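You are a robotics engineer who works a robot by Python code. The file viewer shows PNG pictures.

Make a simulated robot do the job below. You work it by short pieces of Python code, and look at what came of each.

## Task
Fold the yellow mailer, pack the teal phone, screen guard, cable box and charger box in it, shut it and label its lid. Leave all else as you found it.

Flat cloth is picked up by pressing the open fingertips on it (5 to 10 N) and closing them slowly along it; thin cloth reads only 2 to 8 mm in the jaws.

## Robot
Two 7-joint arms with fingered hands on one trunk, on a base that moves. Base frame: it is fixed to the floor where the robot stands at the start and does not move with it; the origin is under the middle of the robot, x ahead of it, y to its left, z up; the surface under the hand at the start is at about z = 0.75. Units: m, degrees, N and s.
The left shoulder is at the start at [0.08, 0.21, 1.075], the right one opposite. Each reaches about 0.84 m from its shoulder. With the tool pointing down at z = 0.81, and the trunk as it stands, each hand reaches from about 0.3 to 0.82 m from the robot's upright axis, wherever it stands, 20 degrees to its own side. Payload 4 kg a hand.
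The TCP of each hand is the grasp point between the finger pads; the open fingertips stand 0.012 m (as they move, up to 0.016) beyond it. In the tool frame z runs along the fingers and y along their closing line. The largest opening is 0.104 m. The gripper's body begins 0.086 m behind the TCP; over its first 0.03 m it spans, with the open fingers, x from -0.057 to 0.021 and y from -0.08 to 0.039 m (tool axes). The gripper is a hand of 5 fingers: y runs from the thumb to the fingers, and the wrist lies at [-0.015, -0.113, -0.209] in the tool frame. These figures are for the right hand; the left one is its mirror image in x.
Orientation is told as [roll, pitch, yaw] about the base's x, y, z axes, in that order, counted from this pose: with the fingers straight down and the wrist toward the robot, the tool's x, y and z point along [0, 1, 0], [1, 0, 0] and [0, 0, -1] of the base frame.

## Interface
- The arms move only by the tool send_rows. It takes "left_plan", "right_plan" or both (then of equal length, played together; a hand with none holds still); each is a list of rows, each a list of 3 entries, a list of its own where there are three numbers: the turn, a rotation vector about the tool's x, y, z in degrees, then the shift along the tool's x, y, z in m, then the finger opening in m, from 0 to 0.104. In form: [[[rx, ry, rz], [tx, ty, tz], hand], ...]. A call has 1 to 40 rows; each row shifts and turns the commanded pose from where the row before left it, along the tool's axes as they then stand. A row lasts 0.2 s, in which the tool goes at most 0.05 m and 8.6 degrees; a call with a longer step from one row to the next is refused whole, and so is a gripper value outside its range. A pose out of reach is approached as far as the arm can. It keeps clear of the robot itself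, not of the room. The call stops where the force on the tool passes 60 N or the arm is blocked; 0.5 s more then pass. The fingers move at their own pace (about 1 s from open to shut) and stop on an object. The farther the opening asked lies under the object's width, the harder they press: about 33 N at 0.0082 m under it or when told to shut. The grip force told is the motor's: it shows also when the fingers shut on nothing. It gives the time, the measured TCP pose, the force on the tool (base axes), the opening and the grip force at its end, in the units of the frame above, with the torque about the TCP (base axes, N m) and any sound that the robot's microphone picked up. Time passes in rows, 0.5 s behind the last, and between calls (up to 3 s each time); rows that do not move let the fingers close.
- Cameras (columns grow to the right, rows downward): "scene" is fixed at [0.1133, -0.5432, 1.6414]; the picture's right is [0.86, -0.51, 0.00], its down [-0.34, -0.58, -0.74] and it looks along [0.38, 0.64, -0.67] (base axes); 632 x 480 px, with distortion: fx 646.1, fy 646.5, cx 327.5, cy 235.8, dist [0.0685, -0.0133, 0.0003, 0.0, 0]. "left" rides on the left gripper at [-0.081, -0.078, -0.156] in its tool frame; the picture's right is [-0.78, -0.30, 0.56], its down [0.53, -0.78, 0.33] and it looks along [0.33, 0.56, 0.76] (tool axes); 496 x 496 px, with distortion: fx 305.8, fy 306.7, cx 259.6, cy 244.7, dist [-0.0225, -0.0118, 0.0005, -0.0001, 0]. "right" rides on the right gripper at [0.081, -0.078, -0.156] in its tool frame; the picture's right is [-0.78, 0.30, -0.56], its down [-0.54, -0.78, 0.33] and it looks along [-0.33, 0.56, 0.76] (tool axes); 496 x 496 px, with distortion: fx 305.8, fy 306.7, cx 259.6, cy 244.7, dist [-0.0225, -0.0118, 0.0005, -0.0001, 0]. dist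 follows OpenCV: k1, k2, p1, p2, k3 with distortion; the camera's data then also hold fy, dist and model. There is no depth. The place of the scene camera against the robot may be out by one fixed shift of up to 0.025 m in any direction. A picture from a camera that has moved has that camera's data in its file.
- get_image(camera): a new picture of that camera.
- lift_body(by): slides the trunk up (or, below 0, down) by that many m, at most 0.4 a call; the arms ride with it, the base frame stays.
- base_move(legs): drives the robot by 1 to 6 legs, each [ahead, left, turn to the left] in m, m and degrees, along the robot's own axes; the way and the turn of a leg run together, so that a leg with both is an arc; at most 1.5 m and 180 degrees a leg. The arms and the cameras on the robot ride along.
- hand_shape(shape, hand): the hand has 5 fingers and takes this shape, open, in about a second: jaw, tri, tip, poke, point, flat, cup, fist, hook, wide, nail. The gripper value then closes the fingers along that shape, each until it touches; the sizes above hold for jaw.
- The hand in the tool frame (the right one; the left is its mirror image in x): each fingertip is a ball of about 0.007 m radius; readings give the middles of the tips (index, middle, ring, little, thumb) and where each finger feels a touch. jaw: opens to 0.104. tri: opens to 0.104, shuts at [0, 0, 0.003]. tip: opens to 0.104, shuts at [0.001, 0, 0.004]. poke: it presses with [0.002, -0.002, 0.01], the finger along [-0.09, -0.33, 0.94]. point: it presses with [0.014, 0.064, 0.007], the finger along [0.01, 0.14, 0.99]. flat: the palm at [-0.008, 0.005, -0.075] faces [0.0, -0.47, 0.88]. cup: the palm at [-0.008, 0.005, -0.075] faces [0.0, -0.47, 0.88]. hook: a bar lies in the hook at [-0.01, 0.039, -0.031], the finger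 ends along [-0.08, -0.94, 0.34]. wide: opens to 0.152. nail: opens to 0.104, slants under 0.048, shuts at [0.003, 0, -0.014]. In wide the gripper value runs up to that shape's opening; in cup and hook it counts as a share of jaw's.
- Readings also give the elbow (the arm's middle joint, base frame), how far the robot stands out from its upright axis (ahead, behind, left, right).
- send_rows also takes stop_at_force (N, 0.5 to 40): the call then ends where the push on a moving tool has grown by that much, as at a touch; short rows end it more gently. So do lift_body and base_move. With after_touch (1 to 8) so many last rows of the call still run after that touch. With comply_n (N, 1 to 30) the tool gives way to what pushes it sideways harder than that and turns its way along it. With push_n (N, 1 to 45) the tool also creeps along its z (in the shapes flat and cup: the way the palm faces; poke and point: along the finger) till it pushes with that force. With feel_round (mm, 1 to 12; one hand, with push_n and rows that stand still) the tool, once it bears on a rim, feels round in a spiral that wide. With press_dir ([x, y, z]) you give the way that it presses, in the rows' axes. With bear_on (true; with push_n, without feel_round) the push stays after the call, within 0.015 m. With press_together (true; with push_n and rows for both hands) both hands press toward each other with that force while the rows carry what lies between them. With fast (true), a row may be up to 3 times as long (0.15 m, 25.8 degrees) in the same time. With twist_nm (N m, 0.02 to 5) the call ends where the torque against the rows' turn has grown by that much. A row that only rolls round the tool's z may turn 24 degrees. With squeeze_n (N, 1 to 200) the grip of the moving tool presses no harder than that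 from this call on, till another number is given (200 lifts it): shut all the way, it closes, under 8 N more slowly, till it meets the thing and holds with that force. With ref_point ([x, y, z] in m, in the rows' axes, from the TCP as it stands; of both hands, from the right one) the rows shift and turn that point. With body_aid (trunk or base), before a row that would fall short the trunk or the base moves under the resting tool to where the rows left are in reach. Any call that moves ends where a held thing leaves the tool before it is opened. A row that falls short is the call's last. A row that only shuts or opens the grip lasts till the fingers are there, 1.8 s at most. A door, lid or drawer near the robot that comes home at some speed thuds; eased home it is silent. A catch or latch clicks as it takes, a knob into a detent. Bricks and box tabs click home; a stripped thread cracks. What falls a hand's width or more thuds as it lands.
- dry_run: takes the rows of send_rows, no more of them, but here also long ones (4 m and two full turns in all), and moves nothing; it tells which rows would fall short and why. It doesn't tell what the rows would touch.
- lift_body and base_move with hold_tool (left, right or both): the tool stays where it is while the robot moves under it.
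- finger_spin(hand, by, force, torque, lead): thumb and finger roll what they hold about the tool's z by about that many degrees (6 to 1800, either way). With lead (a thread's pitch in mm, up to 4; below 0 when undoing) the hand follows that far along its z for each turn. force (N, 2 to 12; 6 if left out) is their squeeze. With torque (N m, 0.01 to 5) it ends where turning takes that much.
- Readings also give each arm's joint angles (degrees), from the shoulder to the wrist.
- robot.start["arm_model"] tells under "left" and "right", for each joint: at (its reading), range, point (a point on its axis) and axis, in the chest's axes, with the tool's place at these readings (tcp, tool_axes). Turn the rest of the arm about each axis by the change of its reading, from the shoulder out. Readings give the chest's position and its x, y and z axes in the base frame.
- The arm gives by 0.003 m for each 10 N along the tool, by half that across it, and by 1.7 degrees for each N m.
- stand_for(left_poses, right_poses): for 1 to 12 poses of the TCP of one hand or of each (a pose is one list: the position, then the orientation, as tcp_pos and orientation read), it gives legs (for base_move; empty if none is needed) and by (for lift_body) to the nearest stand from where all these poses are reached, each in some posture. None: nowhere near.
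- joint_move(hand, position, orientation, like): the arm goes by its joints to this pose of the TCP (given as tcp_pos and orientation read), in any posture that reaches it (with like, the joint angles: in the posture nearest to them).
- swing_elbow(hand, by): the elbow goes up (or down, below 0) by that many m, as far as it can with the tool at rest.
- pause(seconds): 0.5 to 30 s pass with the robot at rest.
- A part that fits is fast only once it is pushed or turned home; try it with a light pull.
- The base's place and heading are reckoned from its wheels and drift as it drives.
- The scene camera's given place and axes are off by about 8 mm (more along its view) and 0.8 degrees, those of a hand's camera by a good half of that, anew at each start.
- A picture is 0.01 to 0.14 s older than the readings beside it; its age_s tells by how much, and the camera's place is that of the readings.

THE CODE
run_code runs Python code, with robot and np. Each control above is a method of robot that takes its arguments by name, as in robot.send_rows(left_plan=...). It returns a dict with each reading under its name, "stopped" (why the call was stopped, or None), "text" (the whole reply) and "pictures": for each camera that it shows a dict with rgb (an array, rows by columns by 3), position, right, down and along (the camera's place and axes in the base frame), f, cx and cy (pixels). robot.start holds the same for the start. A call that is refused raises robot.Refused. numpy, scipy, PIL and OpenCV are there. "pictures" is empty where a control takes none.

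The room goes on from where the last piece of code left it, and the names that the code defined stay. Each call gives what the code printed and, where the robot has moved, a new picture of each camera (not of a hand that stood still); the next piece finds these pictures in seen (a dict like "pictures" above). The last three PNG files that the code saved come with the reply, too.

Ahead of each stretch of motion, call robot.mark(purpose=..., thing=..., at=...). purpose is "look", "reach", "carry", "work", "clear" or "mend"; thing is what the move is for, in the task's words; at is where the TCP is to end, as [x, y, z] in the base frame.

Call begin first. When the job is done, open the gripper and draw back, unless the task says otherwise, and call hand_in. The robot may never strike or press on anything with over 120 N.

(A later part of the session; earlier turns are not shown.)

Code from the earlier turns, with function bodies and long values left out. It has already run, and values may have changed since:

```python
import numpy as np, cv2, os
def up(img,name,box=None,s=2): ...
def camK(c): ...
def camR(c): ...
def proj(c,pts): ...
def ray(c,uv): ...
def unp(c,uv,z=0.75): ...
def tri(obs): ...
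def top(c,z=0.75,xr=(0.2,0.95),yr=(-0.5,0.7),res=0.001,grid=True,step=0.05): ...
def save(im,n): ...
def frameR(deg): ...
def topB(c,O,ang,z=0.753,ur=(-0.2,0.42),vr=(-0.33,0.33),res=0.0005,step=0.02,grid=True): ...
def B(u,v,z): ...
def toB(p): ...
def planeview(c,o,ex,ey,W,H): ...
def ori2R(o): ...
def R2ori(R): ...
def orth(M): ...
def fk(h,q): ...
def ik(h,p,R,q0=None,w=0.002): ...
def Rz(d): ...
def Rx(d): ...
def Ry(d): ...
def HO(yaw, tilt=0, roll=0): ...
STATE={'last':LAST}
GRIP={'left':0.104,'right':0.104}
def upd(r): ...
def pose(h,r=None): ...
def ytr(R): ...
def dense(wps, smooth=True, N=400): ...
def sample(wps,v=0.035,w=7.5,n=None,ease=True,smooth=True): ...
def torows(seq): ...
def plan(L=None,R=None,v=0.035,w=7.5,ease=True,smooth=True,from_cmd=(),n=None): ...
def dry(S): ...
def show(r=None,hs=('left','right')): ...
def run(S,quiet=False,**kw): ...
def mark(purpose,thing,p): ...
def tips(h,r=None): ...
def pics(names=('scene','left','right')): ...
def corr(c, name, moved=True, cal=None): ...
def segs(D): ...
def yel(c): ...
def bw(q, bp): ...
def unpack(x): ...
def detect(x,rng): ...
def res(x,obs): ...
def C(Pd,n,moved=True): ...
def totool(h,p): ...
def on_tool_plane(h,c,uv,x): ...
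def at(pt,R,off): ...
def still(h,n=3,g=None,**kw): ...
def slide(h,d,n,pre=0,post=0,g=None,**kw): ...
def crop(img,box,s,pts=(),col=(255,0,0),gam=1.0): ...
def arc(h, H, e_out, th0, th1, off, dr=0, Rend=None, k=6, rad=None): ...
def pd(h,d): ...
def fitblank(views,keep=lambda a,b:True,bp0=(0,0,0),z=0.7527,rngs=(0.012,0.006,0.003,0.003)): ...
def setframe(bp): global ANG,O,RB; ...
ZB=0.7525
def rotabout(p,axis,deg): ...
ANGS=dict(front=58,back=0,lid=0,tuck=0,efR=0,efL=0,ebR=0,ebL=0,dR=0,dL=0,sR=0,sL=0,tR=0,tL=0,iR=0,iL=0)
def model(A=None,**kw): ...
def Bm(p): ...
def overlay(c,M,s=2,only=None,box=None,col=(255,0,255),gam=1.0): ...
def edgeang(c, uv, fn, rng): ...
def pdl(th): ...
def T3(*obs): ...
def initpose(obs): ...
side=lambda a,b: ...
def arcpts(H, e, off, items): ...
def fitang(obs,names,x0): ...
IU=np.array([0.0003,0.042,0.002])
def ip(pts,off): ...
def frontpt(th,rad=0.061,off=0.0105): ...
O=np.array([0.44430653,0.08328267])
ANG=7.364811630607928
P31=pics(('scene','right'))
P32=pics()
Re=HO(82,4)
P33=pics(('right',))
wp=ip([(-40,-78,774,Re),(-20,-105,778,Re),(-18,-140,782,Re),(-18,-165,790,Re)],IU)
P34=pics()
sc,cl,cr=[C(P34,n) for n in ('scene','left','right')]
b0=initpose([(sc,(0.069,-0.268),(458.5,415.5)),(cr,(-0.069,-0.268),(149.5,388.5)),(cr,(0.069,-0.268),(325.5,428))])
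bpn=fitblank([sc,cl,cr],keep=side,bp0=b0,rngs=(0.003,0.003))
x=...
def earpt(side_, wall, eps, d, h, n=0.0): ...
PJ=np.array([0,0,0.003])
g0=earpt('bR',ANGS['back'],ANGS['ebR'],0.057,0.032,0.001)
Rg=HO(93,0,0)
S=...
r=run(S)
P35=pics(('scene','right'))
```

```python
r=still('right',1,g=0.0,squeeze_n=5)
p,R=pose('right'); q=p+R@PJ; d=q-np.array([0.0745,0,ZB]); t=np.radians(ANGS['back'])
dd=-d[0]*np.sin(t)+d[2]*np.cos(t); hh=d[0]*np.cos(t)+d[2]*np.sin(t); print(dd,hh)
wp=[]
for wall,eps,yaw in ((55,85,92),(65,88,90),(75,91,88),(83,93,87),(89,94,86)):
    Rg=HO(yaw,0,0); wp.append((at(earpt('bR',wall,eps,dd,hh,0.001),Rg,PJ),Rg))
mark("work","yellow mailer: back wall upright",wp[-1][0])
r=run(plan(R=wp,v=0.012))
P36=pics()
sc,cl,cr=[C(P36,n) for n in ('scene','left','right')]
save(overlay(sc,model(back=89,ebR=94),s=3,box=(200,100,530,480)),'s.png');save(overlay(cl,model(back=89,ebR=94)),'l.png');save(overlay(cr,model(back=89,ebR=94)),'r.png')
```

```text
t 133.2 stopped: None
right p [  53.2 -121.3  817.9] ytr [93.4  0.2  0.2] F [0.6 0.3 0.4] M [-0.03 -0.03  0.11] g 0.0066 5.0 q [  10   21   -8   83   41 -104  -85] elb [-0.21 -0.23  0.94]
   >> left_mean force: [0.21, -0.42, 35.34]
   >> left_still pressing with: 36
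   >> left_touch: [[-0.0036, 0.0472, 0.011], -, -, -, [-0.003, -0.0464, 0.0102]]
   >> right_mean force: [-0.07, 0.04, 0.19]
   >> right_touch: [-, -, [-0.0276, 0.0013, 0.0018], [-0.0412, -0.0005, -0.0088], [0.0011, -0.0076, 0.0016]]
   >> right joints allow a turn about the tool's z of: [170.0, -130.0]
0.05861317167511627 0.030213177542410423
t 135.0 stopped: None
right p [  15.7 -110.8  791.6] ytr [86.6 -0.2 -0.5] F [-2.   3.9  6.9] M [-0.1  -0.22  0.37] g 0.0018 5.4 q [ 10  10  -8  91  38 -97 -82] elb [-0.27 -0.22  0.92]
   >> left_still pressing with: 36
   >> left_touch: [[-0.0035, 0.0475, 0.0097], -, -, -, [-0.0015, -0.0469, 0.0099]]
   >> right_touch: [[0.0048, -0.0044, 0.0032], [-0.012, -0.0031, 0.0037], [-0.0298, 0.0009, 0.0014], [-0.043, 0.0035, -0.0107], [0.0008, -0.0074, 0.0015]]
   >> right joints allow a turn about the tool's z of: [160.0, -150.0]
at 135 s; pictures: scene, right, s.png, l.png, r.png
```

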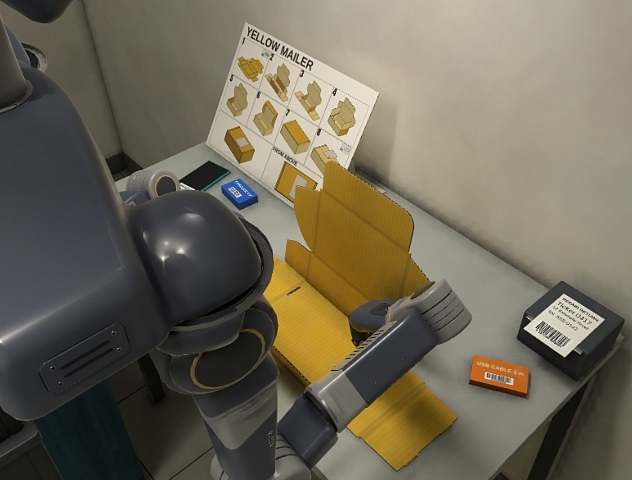

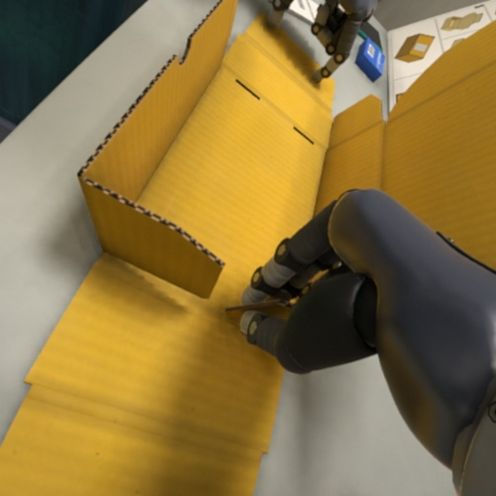

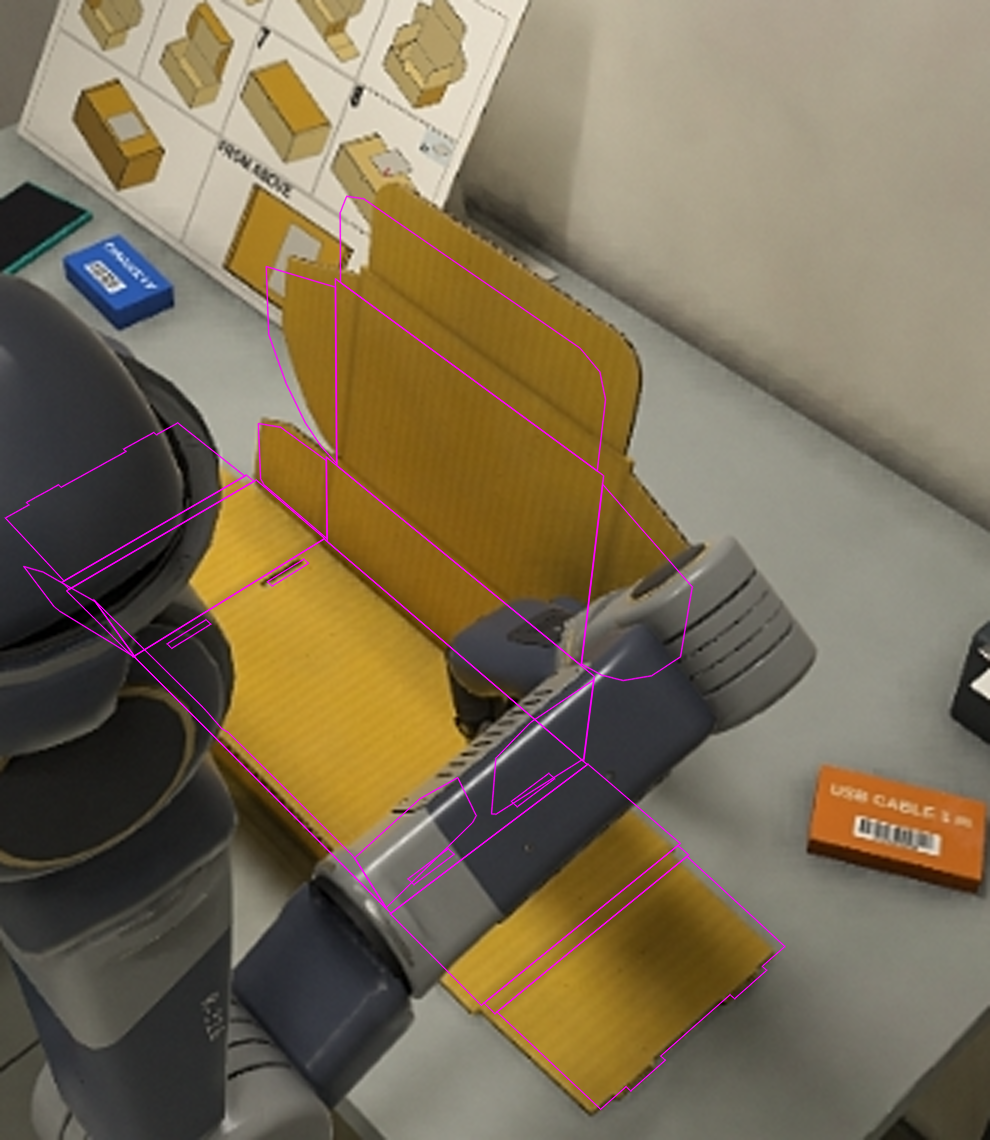

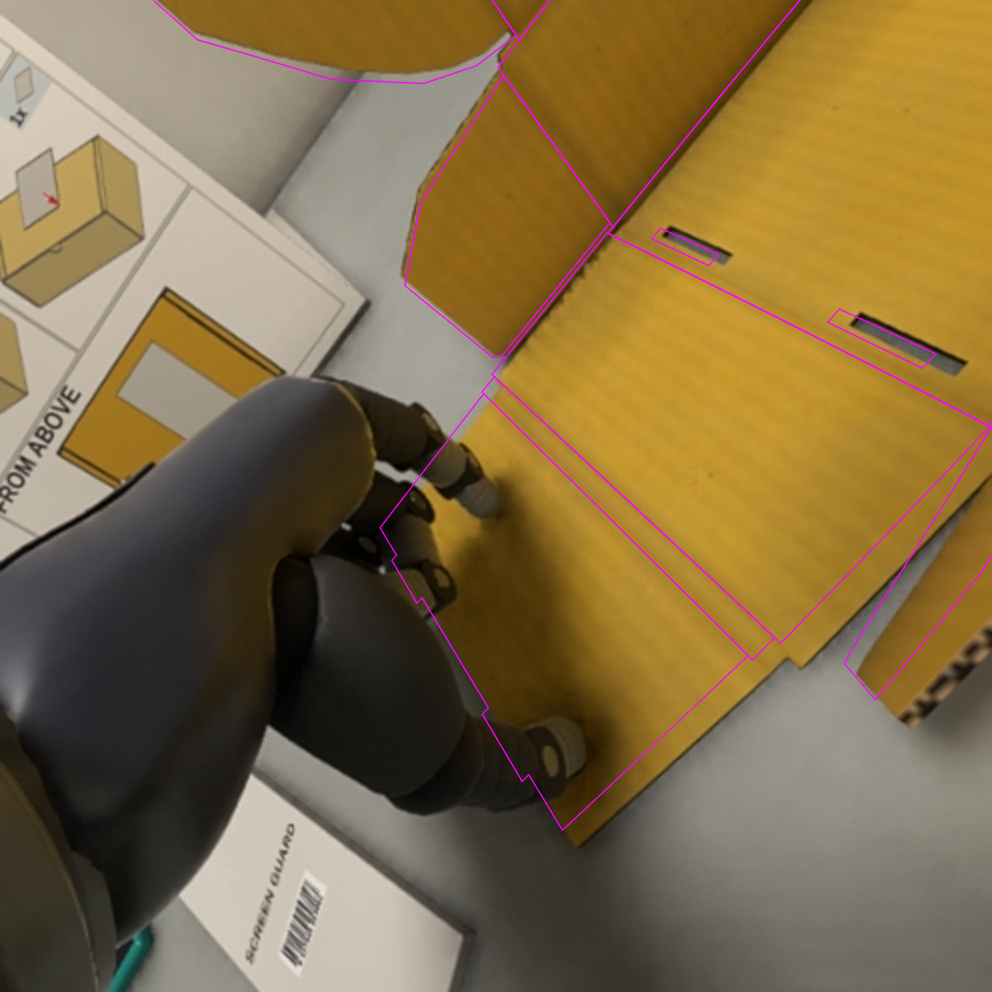

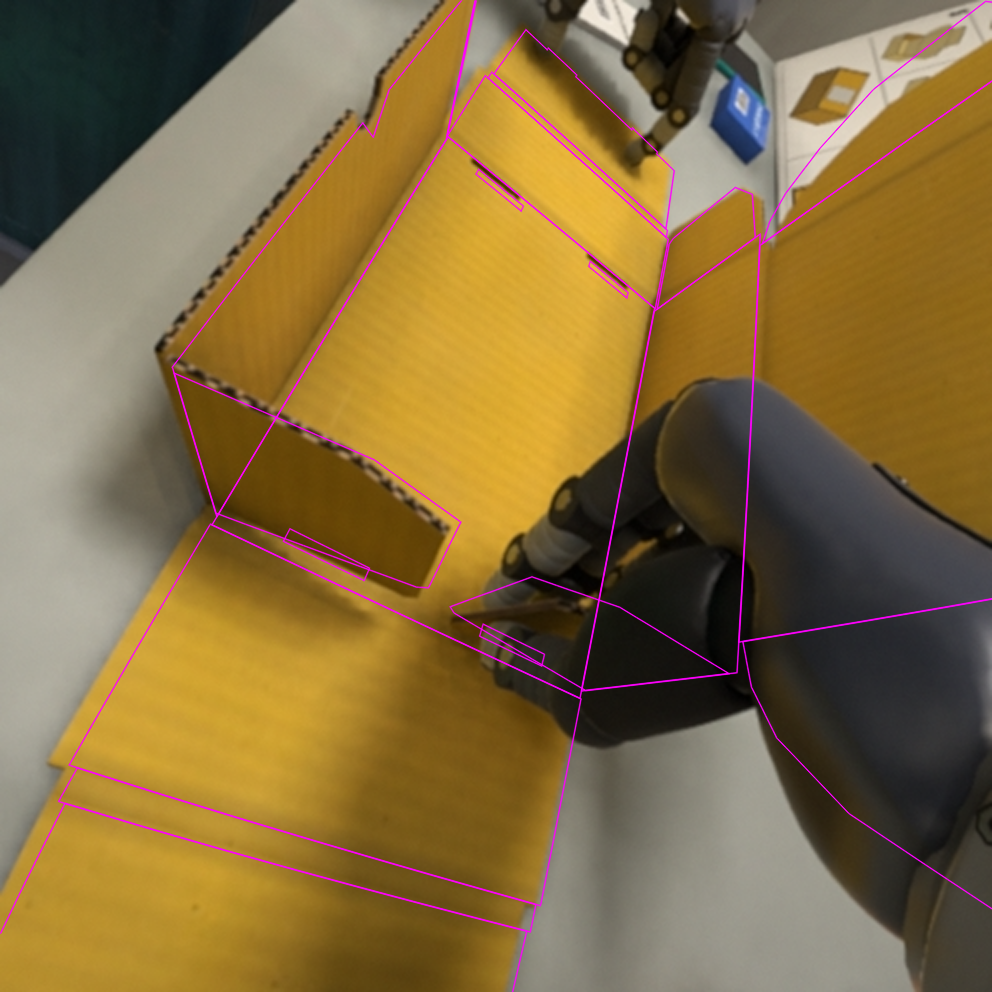

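```python
P=pics(['scene','left','right'])
show()
import inspect
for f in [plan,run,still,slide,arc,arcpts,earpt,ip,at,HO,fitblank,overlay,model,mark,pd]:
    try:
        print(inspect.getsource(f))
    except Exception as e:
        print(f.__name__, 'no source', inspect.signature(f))
print(O,ANG,ANGS)
```

```text
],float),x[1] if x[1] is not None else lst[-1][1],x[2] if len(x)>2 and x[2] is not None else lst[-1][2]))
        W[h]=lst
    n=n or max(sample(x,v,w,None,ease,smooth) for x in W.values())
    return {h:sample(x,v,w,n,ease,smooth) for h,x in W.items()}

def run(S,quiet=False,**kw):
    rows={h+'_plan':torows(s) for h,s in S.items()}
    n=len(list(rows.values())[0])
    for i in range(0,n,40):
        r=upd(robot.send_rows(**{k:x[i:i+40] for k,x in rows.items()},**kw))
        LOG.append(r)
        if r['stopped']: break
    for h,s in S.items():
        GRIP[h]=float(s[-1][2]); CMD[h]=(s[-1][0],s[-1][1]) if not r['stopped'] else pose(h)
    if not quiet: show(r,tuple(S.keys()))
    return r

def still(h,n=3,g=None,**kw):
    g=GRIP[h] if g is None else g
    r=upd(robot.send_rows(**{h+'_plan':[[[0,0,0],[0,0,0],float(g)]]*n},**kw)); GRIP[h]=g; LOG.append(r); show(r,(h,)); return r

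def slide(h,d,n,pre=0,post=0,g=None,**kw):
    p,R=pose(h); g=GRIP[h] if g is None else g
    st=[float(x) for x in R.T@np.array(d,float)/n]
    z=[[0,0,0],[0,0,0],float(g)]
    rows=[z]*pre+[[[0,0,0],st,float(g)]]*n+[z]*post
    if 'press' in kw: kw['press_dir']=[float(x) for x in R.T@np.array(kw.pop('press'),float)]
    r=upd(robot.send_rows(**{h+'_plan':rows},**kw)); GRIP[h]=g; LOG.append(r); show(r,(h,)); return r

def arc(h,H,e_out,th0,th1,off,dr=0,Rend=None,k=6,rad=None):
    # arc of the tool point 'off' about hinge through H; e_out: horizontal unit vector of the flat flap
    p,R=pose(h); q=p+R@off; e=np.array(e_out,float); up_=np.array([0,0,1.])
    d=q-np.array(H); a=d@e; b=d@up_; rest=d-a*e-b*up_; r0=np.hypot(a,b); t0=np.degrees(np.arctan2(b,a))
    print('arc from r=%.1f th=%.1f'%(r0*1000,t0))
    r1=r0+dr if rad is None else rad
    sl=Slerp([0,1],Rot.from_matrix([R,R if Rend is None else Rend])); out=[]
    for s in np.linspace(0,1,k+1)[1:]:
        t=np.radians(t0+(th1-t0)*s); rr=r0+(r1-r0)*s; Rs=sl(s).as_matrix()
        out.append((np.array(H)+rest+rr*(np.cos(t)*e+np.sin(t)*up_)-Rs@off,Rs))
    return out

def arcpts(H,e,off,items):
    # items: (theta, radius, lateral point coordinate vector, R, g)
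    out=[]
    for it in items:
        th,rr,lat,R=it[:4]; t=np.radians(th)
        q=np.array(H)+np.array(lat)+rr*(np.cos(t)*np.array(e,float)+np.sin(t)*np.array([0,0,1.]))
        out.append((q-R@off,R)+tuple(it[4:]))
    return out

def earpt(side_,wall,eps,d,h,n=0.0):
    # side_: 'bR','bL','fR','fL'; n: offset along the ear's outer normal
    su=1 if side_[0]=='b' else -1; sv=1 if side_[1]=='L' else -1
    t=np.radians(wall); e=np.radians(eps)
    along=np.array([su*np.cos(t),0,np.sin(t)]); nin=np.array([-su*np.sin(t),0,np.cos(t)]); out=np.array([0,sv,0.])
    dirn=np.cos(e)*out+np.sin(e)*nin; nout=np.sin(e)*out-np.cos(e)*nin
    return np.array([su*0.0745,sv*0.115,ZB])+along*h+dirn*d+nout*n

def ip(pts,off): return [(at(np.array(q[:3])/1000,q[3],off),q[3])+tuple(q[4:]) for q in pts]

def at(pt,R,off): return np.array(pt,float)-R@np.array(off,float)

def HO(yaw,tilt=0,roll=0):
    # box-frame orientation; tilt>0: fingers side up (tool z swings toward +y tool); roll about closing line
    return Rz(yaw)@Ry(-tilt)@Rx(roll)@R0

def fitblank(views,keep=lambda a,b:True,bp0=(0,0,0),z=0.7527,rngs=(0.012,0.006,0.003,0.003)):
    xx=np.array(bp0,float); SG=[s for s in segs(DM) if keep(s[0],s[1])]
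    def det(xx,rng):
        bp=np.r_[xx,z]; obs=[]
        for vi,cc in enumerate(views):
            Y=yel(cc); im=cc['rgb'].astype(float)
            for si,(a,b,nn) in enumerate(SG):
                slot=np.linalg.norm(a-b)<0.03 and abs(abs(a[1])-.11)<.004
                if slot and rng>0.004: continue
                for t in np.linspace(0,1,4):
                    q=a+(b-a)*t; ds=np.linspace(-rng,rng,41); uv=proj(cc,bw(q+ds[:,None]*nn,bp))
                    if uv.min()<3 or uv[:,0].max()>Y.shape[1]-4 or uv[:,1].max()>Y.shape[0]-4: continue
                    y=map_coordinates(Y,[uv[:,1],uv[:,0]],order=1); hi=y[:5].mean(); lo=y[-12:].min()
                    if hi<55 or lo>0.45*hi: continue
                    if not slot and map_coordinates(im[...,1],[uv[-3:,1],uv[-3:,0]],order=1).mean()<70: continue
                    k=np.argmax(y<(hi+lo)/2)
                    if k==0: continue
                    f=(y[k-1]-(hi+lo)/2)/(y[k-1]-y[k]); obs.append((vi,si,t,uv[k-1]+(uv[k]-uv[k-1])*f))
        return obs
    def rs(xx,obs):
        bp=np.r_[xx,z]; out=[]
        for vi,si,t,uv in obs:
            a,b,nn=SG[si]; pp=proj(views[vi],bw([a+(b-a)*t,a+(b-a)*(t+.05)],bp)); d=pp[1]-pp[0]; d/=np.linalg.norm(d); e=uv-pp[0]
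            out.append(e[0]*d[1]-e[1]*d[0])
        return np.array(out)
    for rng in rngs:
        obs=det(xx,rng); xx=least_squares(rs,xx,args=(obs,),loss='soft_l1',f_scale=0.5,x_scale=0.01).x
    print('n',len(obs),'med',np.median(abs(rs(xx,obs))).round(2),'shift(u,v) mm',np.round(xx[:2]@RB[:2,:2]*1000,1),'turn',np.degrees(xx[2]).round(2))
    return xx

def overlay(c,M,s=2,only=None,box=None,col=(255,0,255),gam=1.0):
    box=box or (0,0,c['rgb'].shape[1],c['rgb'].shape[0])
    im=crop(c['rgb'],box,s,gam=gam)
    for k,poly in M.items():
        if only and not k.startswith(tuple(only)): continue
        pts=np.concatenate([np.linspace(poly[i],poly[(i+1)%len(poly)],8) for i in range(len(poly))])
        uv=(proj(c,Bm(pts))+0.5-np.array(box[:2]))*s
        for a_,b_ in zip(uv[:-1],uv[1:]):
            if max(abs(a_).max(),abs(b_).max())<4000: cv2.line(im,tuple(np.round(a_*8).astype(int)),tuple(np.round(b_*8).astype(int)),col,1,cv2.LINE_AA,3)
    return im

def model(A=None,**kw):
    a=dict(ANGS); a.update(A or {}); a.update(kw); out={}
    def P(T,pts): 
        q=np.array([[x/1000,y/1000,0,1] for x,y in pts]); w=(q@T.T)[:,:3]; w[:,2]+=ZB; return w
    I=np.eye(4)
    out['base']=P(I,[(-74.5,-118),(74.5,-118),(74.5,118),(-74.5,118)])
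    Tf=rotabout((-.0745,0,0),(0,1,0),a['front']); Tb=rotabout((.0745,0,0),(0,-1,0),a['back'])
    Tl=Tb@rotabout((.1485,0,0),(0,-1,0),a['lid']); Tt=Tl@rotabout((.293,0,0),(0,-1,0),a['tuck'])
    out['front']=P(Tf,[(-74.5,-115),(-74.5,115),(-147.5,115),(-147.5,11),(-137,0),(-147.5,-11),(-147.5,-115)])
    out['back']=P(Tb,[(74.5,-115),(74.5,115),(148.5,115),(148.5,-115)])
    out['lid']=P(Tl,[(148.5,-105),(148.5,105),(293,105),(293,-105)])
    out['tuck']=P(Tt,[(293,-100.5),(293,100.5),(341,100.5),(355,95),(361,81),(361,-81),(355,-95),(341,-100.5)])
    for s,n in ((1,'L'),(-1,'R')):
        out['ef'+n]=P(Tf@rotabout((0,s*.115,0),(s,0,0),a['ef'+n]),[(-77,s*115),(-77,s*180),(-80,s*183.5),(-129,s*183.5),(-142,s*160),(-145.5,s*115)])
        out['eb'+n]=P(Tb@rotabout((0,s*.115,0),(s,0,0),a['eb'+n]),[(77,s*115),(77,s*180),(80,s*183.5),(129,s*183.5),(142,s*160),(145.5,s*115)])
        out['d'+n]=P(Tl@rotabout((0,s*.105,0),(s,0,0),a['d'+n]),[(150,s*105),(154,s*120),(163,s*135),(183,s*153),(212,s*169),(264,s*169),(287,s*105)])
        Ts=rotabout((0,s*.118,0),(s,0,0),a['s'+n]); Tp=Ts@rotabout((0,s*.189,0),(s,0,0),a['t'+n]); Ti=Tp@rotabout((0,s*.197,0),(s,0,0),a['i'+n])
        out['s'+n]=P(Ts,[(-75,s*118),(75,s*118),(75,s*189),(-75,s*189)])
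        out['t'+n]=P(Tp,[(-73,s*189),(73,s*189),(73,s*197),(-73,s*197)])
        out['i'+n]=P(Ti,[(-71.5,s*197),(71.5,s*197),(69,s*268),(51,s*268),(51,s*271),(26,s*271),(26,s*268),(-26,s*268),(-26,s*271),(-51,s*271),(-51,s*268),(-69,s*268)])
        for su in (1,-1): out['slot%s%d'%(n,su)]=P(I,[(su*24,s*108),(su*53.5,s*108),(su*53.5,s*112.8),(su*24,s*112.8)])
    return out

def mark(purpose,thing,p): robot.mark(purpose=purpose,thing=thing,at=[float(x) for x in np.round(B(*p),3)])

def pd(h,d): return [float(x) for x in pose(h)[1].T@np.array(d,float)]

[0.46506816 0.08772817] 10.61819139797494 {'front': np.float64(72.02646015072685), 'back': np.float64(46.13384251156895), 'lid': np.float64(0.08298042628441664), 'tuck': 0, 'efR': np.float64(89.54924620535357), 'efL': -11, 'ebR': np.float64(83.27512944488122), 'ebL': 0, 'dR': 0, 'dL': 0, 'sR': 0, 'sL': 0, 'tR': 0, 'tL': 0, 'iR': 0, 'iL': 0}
at 135 s; pictures: none, as the robot has not moved
```

```python
cs,cl,cr=C(P,'scene'),C(P,'left'),C(P,'right')
O=np.array([0.45902,0.08666]); ANG=10.66; RB=frameR(ANG)
ANGS.update(back=86,lid=-6,ebR=88)
M=model()
save(overlay(cs,M,2),'a.png'); save(overlay(cl,M,2),'b.png'); save(overlay(cr,M,2),'c.png')
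show()
```

```text
t 135.0 stopped: None
left p [ -8.4 237.8 762.7] ytr [-17.5  -0.    0.9] F [ 1.7 -1.  35.6] M [ 0.08  0.48 -0.03] g 0.0707 0.2 q [ 13 -15   6 107  25 -63 -43] elb [-0.39  0.18  0.94]
right p [  21.7 -110.9  791.6] ytr [86.5 -0.2 -0.5] F [-2.   3.9  6.9] M [-0.1  -0.21  0.37] g 0.0018 5.4 q [ 10  10  -8  91  38 -97 -82] elb [-0.26 -0.22  0.92]
   >> left_still pressing with: 36
   >> left_touch: [[-0.0035, 0.0475, 0.0097], -, -, -, [-0.0015, -0.0469, 0.0099]]
   >> right_touch: [[0.0048, -0.0044, 0.0032], [-0.012, -0.0031, 0.0037], [-0.0298, 0.0009, 0.0014], [-0.043, 0.0035, -0.0107], [0.0008, -0.0074, 0.0015]]
   >> right joints allow a turn about the tool's z of: [160.0, -150.0]
at 135 s; pictures: a.png, b.png, c.png
```

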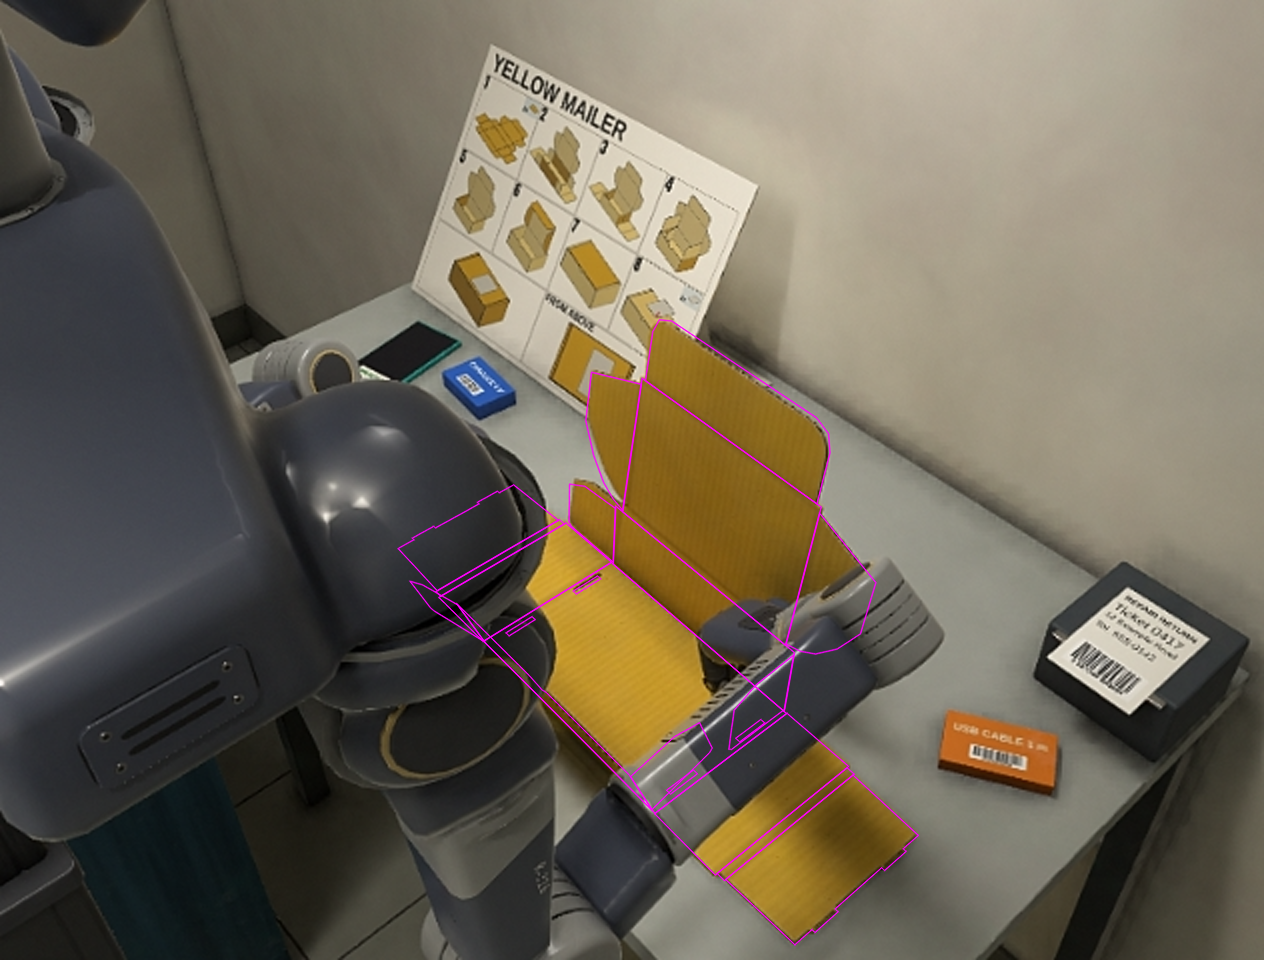

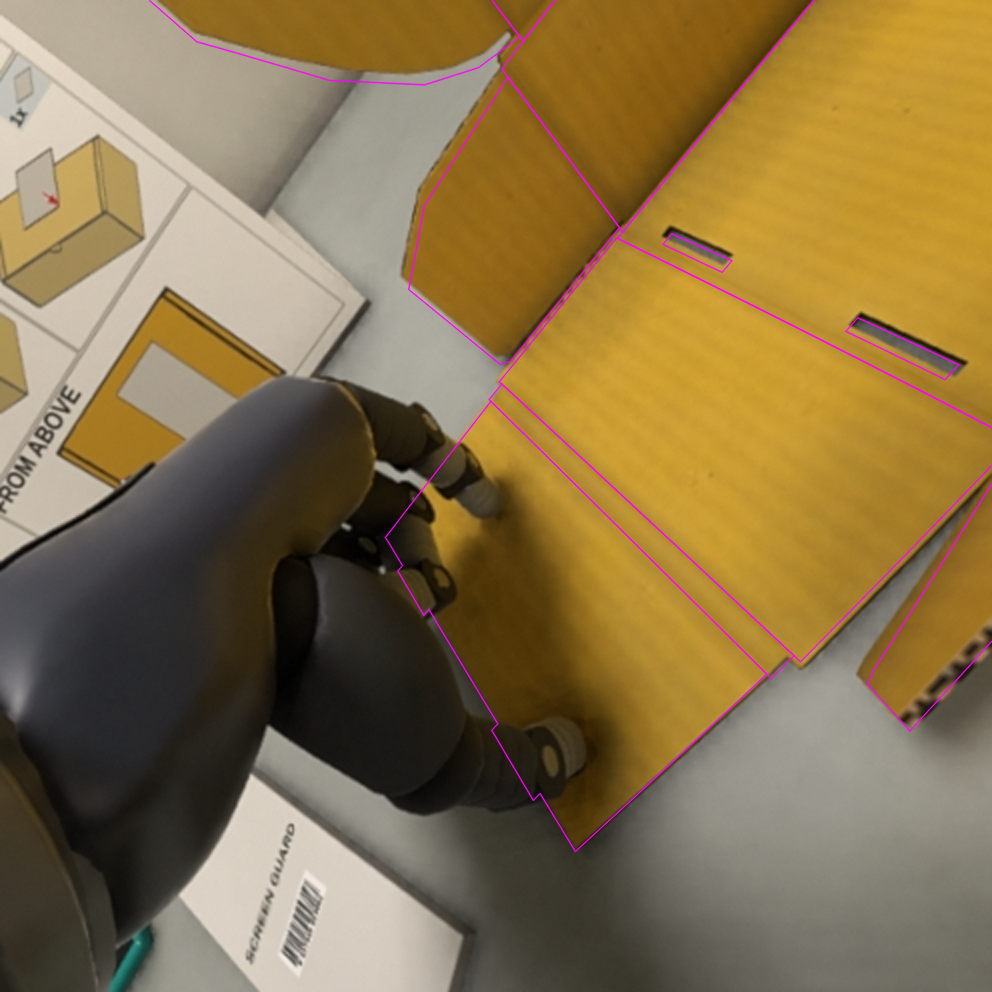

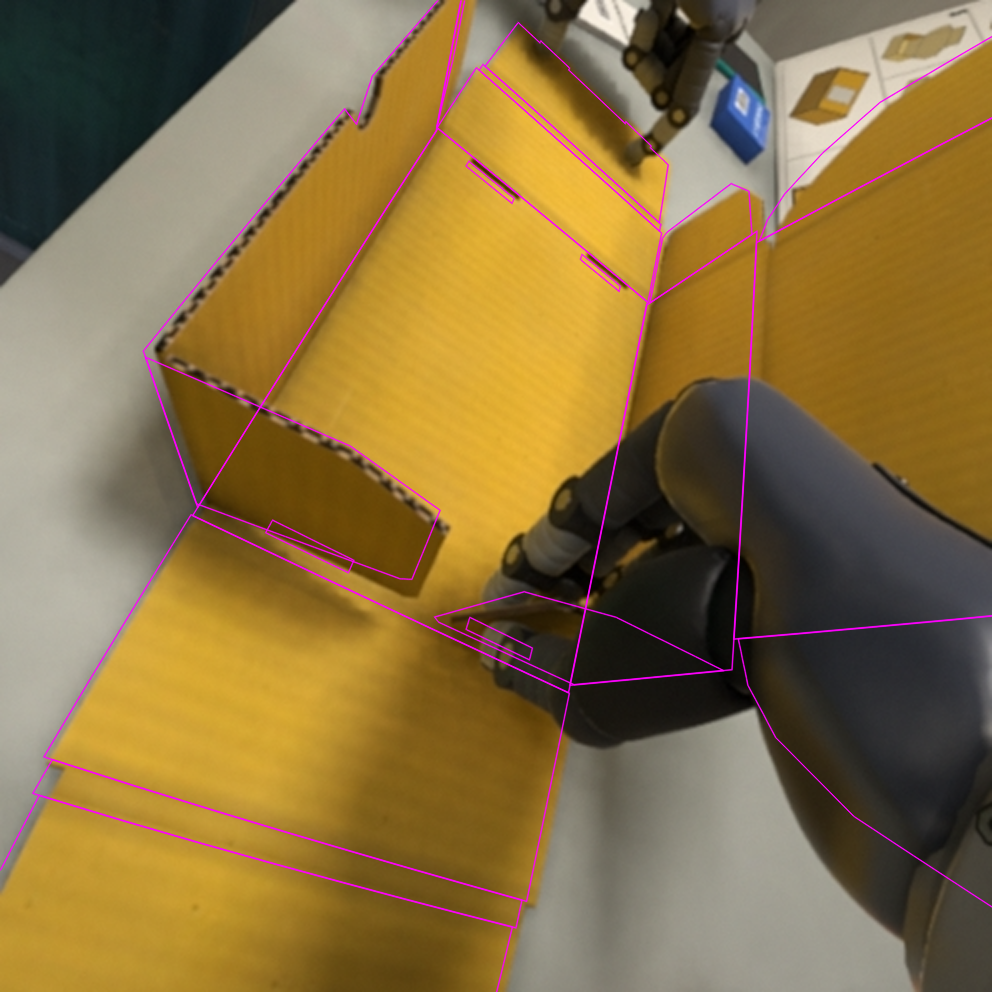

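```python
r=STATE['last']
print(r['left_fingertips']); print(r['right_fingertips'])
mark('work','yellow mailer',(0.022,-0.111,0.787))
r=still('right',4,g=0.0,squeeze_n=40,push_n=10,press_dir=pd('right',(0,0,-1)))
r=still('right',6,g=0.0,squeeze_n=60,push_n=26,bear_on=True,press_dir=pd('right',(0,0,-1)))
show()
P=pics(); cs,cl,cr=C(P,'scene'),C(P,'left'),C(P,'right')
M=model(back=90,lid=-8)
save(overlay(cl,M,2),'b.png'); save(overlay(cr,M,2),'c.png')
```

```text
[[0.0003, 0.0432, 0.003], [0.0079, -0.0044, -0.0466], [0.0254, -0.0064, -0.0557], [0.0366, -0.008, -0.0621], [0.0017, -0.0424, 0.0018]]
[[0.0053, 0.0017, 0.0024], [-0.0109, 0.0045, 0.0042], [-0.0278, 0.0059, 0.0012], [-0.0417, 0.0068, -0.0125], [0.0002, -0.0118, 0.0029]]
t 136.2 stopped: None
right p [  21.1 -108.3  789. ] ytr [87.  -0.  -0.6] F [-3.6  8.9  8.6] M [-0.11 -0.28  0.55] g 0.0 33.4 q [ 10  10  -8  91  38 -96 -82] elb [-0.26 -0.22  0.92]
   >> left_mean force: [0.87, -1.08, 35.05]
   >> left_still pressing with: 36
   >> left_touch: [[-0.0028, 0.0451, 0.0098], -, -, -, [-0.0026, -0.0457, 0.0098]]
   >> right_mean force: [-3.81, 7.41, 7.32]
   >> right_touch: [[0.0052, -0.0034, 0.0029], [-0.0112, -0.0008, 0.0033], [-0.028, 0.0, 0.0002], [-0.0429, 0.0017, -0.0116], [0.0008, -0.0052, 0.0022]]
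   >> right joints allow a turn about the tool's z of: [160.0, -150.0]
t 137.7 stopped: None
right p [  17.  -108.8  777.8] ytr [87.3  0.2 -1.6] F [-12.8   9.1  23.2] M [-0.15 -0.84  0.58] g 0.0 33.1 q [ 10   8  -8  90  38 -94 -85] elb [-0.27 -0.22  0.92]
   >> left_mean force: [1.77, -0.46, 34.28]
   >> left_still pressing with: 36
   >> left_touch: [[-0.0042, 0.0443, 0.0103], -, -, -, [-0.0023, -0.0451, 0.0096]]
   >> right_mean force: [-10.91, 6.95, 16.08]
   >> right_still pressing with: 26
   >> right_touch: [[0.0058, -0.0021, 0.0037], [-0.0112, -0.0005, 0.0021], [-0.0286, 0.0, 0.0], [-0.0408, 0.0008, -0.0122], [0.001, -0.0051, 0.0013]]
   >> right joints allow a turn about the tool's z of: [170.0, -150.0]
t 137.7 stopped: None
left p [-11.2 239.1 762.1] ytr [-17.4   0.2   0.8] F [ 2.  -2.1 37.2] M [0.09 0.73 0.  ] g 0.0704 0.0 q [ 13 -15   6 107  25 -63 -43] elb [-0.39  0.18  0.94]
right p [  17.  -108.8  777.8] ytr [87.3  0.2 -1.6] F [-12.8   9.1  23.2] M [-0.15 -0.84  0.58] g 0.0 33.1 q [ 10   8  -8  90  38 -94 -85] elb [-0.27 -0.22  0.92]
   >> left_mean force: [1.77, -0.46, 34.28]
   >> left_still pressing with: 36
   >> left_touch: [[-0.0042, 0.0443, 0.0103], -, -, -, [-0.0023, -0.0451, 0.0096]]
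   >> right_mean force: [-10.91, 6.95, 16.08]
   >> right_still pressing with: 26
   >> right_touch: [[0.0058, -0.0021, 0.0037], [-0.0112, -0.0005, 0.0021], [-0.0286, 0.0, 0.0], [-0.0408, 0.0008, -0.0122], [0.001, -0.0051, 0.0013]]
   >> right joints allow a turn about the tool's z of: [170.0, -150.0]
at 138 s; pictures: scene, right, b.png, c.png
```

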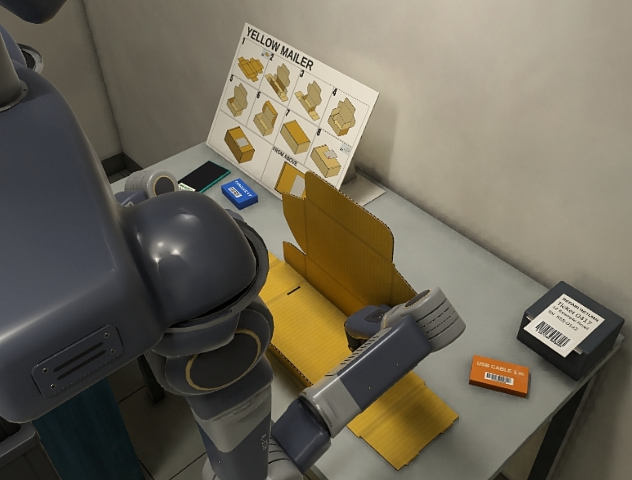

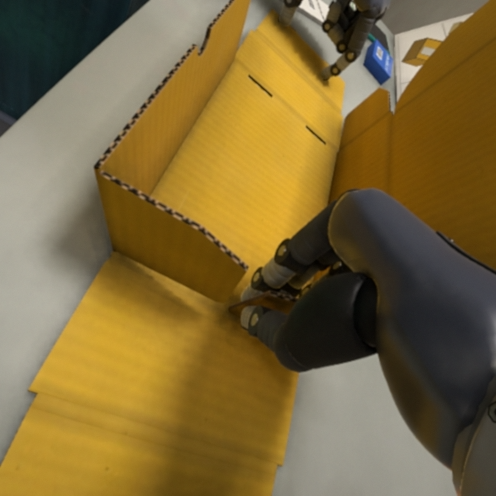

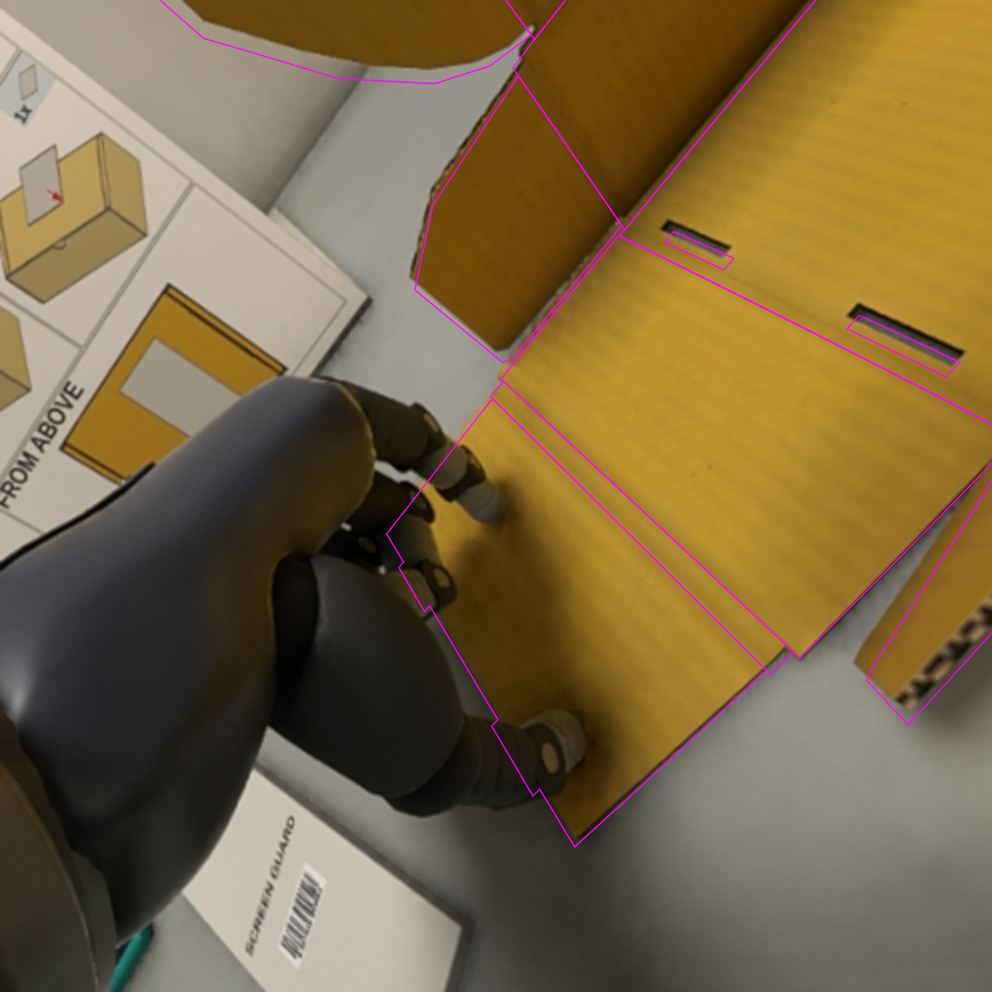

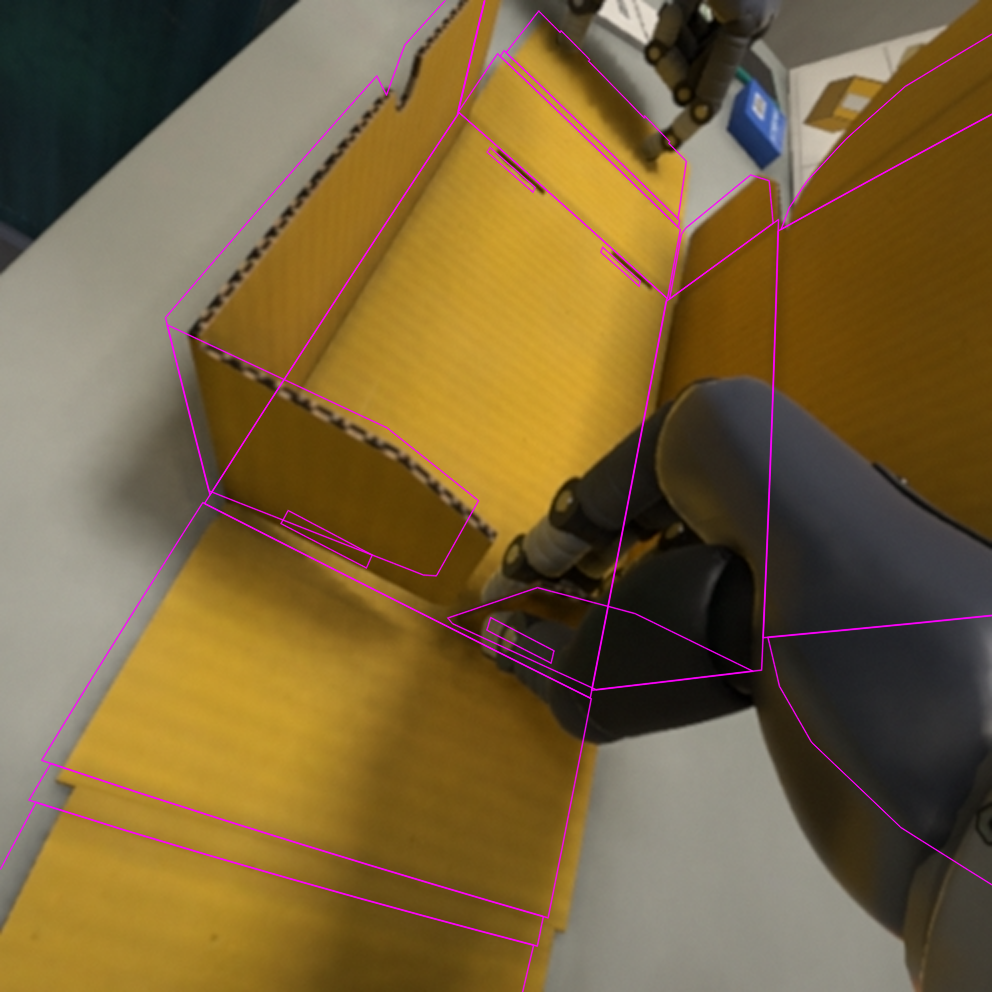

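```python
mark('work','yellow mailer',(0.014,-0.106,0.776))
r=slide('right',(-0.0055,0.0035,0),2,post=2,g=0.0,push_n=32,bear_on=True,press=(0,0,-1))
show()
P=pics(); cs,cl,cr=C(P,'scene'),C(P,'left'),C(P,'right')
M=model(back=90,lid=-8)
save(overlay(cl,M,2),'b.png'); save(overlay(cr,M,2),'c.png')
```

```text
t 138.7 stopped: None
right p [  17.6 -107.8  777.5] ytr [86.8 -0.  -1.8] F [-3.2  3.9 31.2] M [-0.19 -0.57  0.52] g 0.0 32.3 q [ 10   8  -8  90  38 -94 -84] elb [-0.27 -0.22  0.92]
   >> left_mean force: [2.2, -0.67, 36.89]
   >> left_still pressing with: 36
   >> left_touch: [[-0.0032, 0.0433, 0.0095], -, -, -, [-0.0018, -0.0451, 0.01]]
   >> right_mean force: [-5.41, 2.77, 31.03]
   >> right_still pressing with: 32
   >> right_touch: [[0.0054, -0.0033, 0.0032], [-0.0107, -0.0021, 0.0025], [-0.0277, 0.0007, -0.0001], [-0.0421, 0.0016, -0.0121], [0.0019, -0.0067, 0.002]]
   >> right joints allow a turn about the tool's z of: [170.0, -150.0]
t 138.7 stopped: None
left p [-10.3 238.7 762.9] ytr [-17.4  -0.    0.8] F [ 2.9 -0.2 36.5] M [0.09 0.65 0.04] g 0.0704 0.2 q [ 13 -15   6 107  25 -63 -43] elb [-0.39  0.18  0.94]
right p [  17.6 -107.8  777.5] ytr [86.8 -0.  -1.8] F [-3.2  3.9 31.2] M [-0.19 -0.57  0.52] g 0.0 32.3 q [ 10   8  -8  90  38 -94 -84] elb [-0.27 -0.22  0.92]
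   >> left_mean force: [2.2, -0.67, 36.89]
   >> left_still pressing with: 36
   >> left_touch: [[-0.0032, 0.0433, 0.0095], -, -, -, [-0.0018, -0.0451, 0.01]]
   >> right_mean force: [-5.41, 2.77, 31.03]
   >> right_still pressing with: 32
   >> right_touch: [[0.0054, -0.0033, 0.0032], [-0.0107, -0.0021, 0.0025], [-0.0277, 0.0007, -0.0001], [-0.0421, 0.0016, -0.0121], [0.0019, -0.0067, 0.002]]
   >> right joints allow a turn about the tool's z of: [170.0, -150.0]
at 139 s; pictures: scene, b.png, c.png
```

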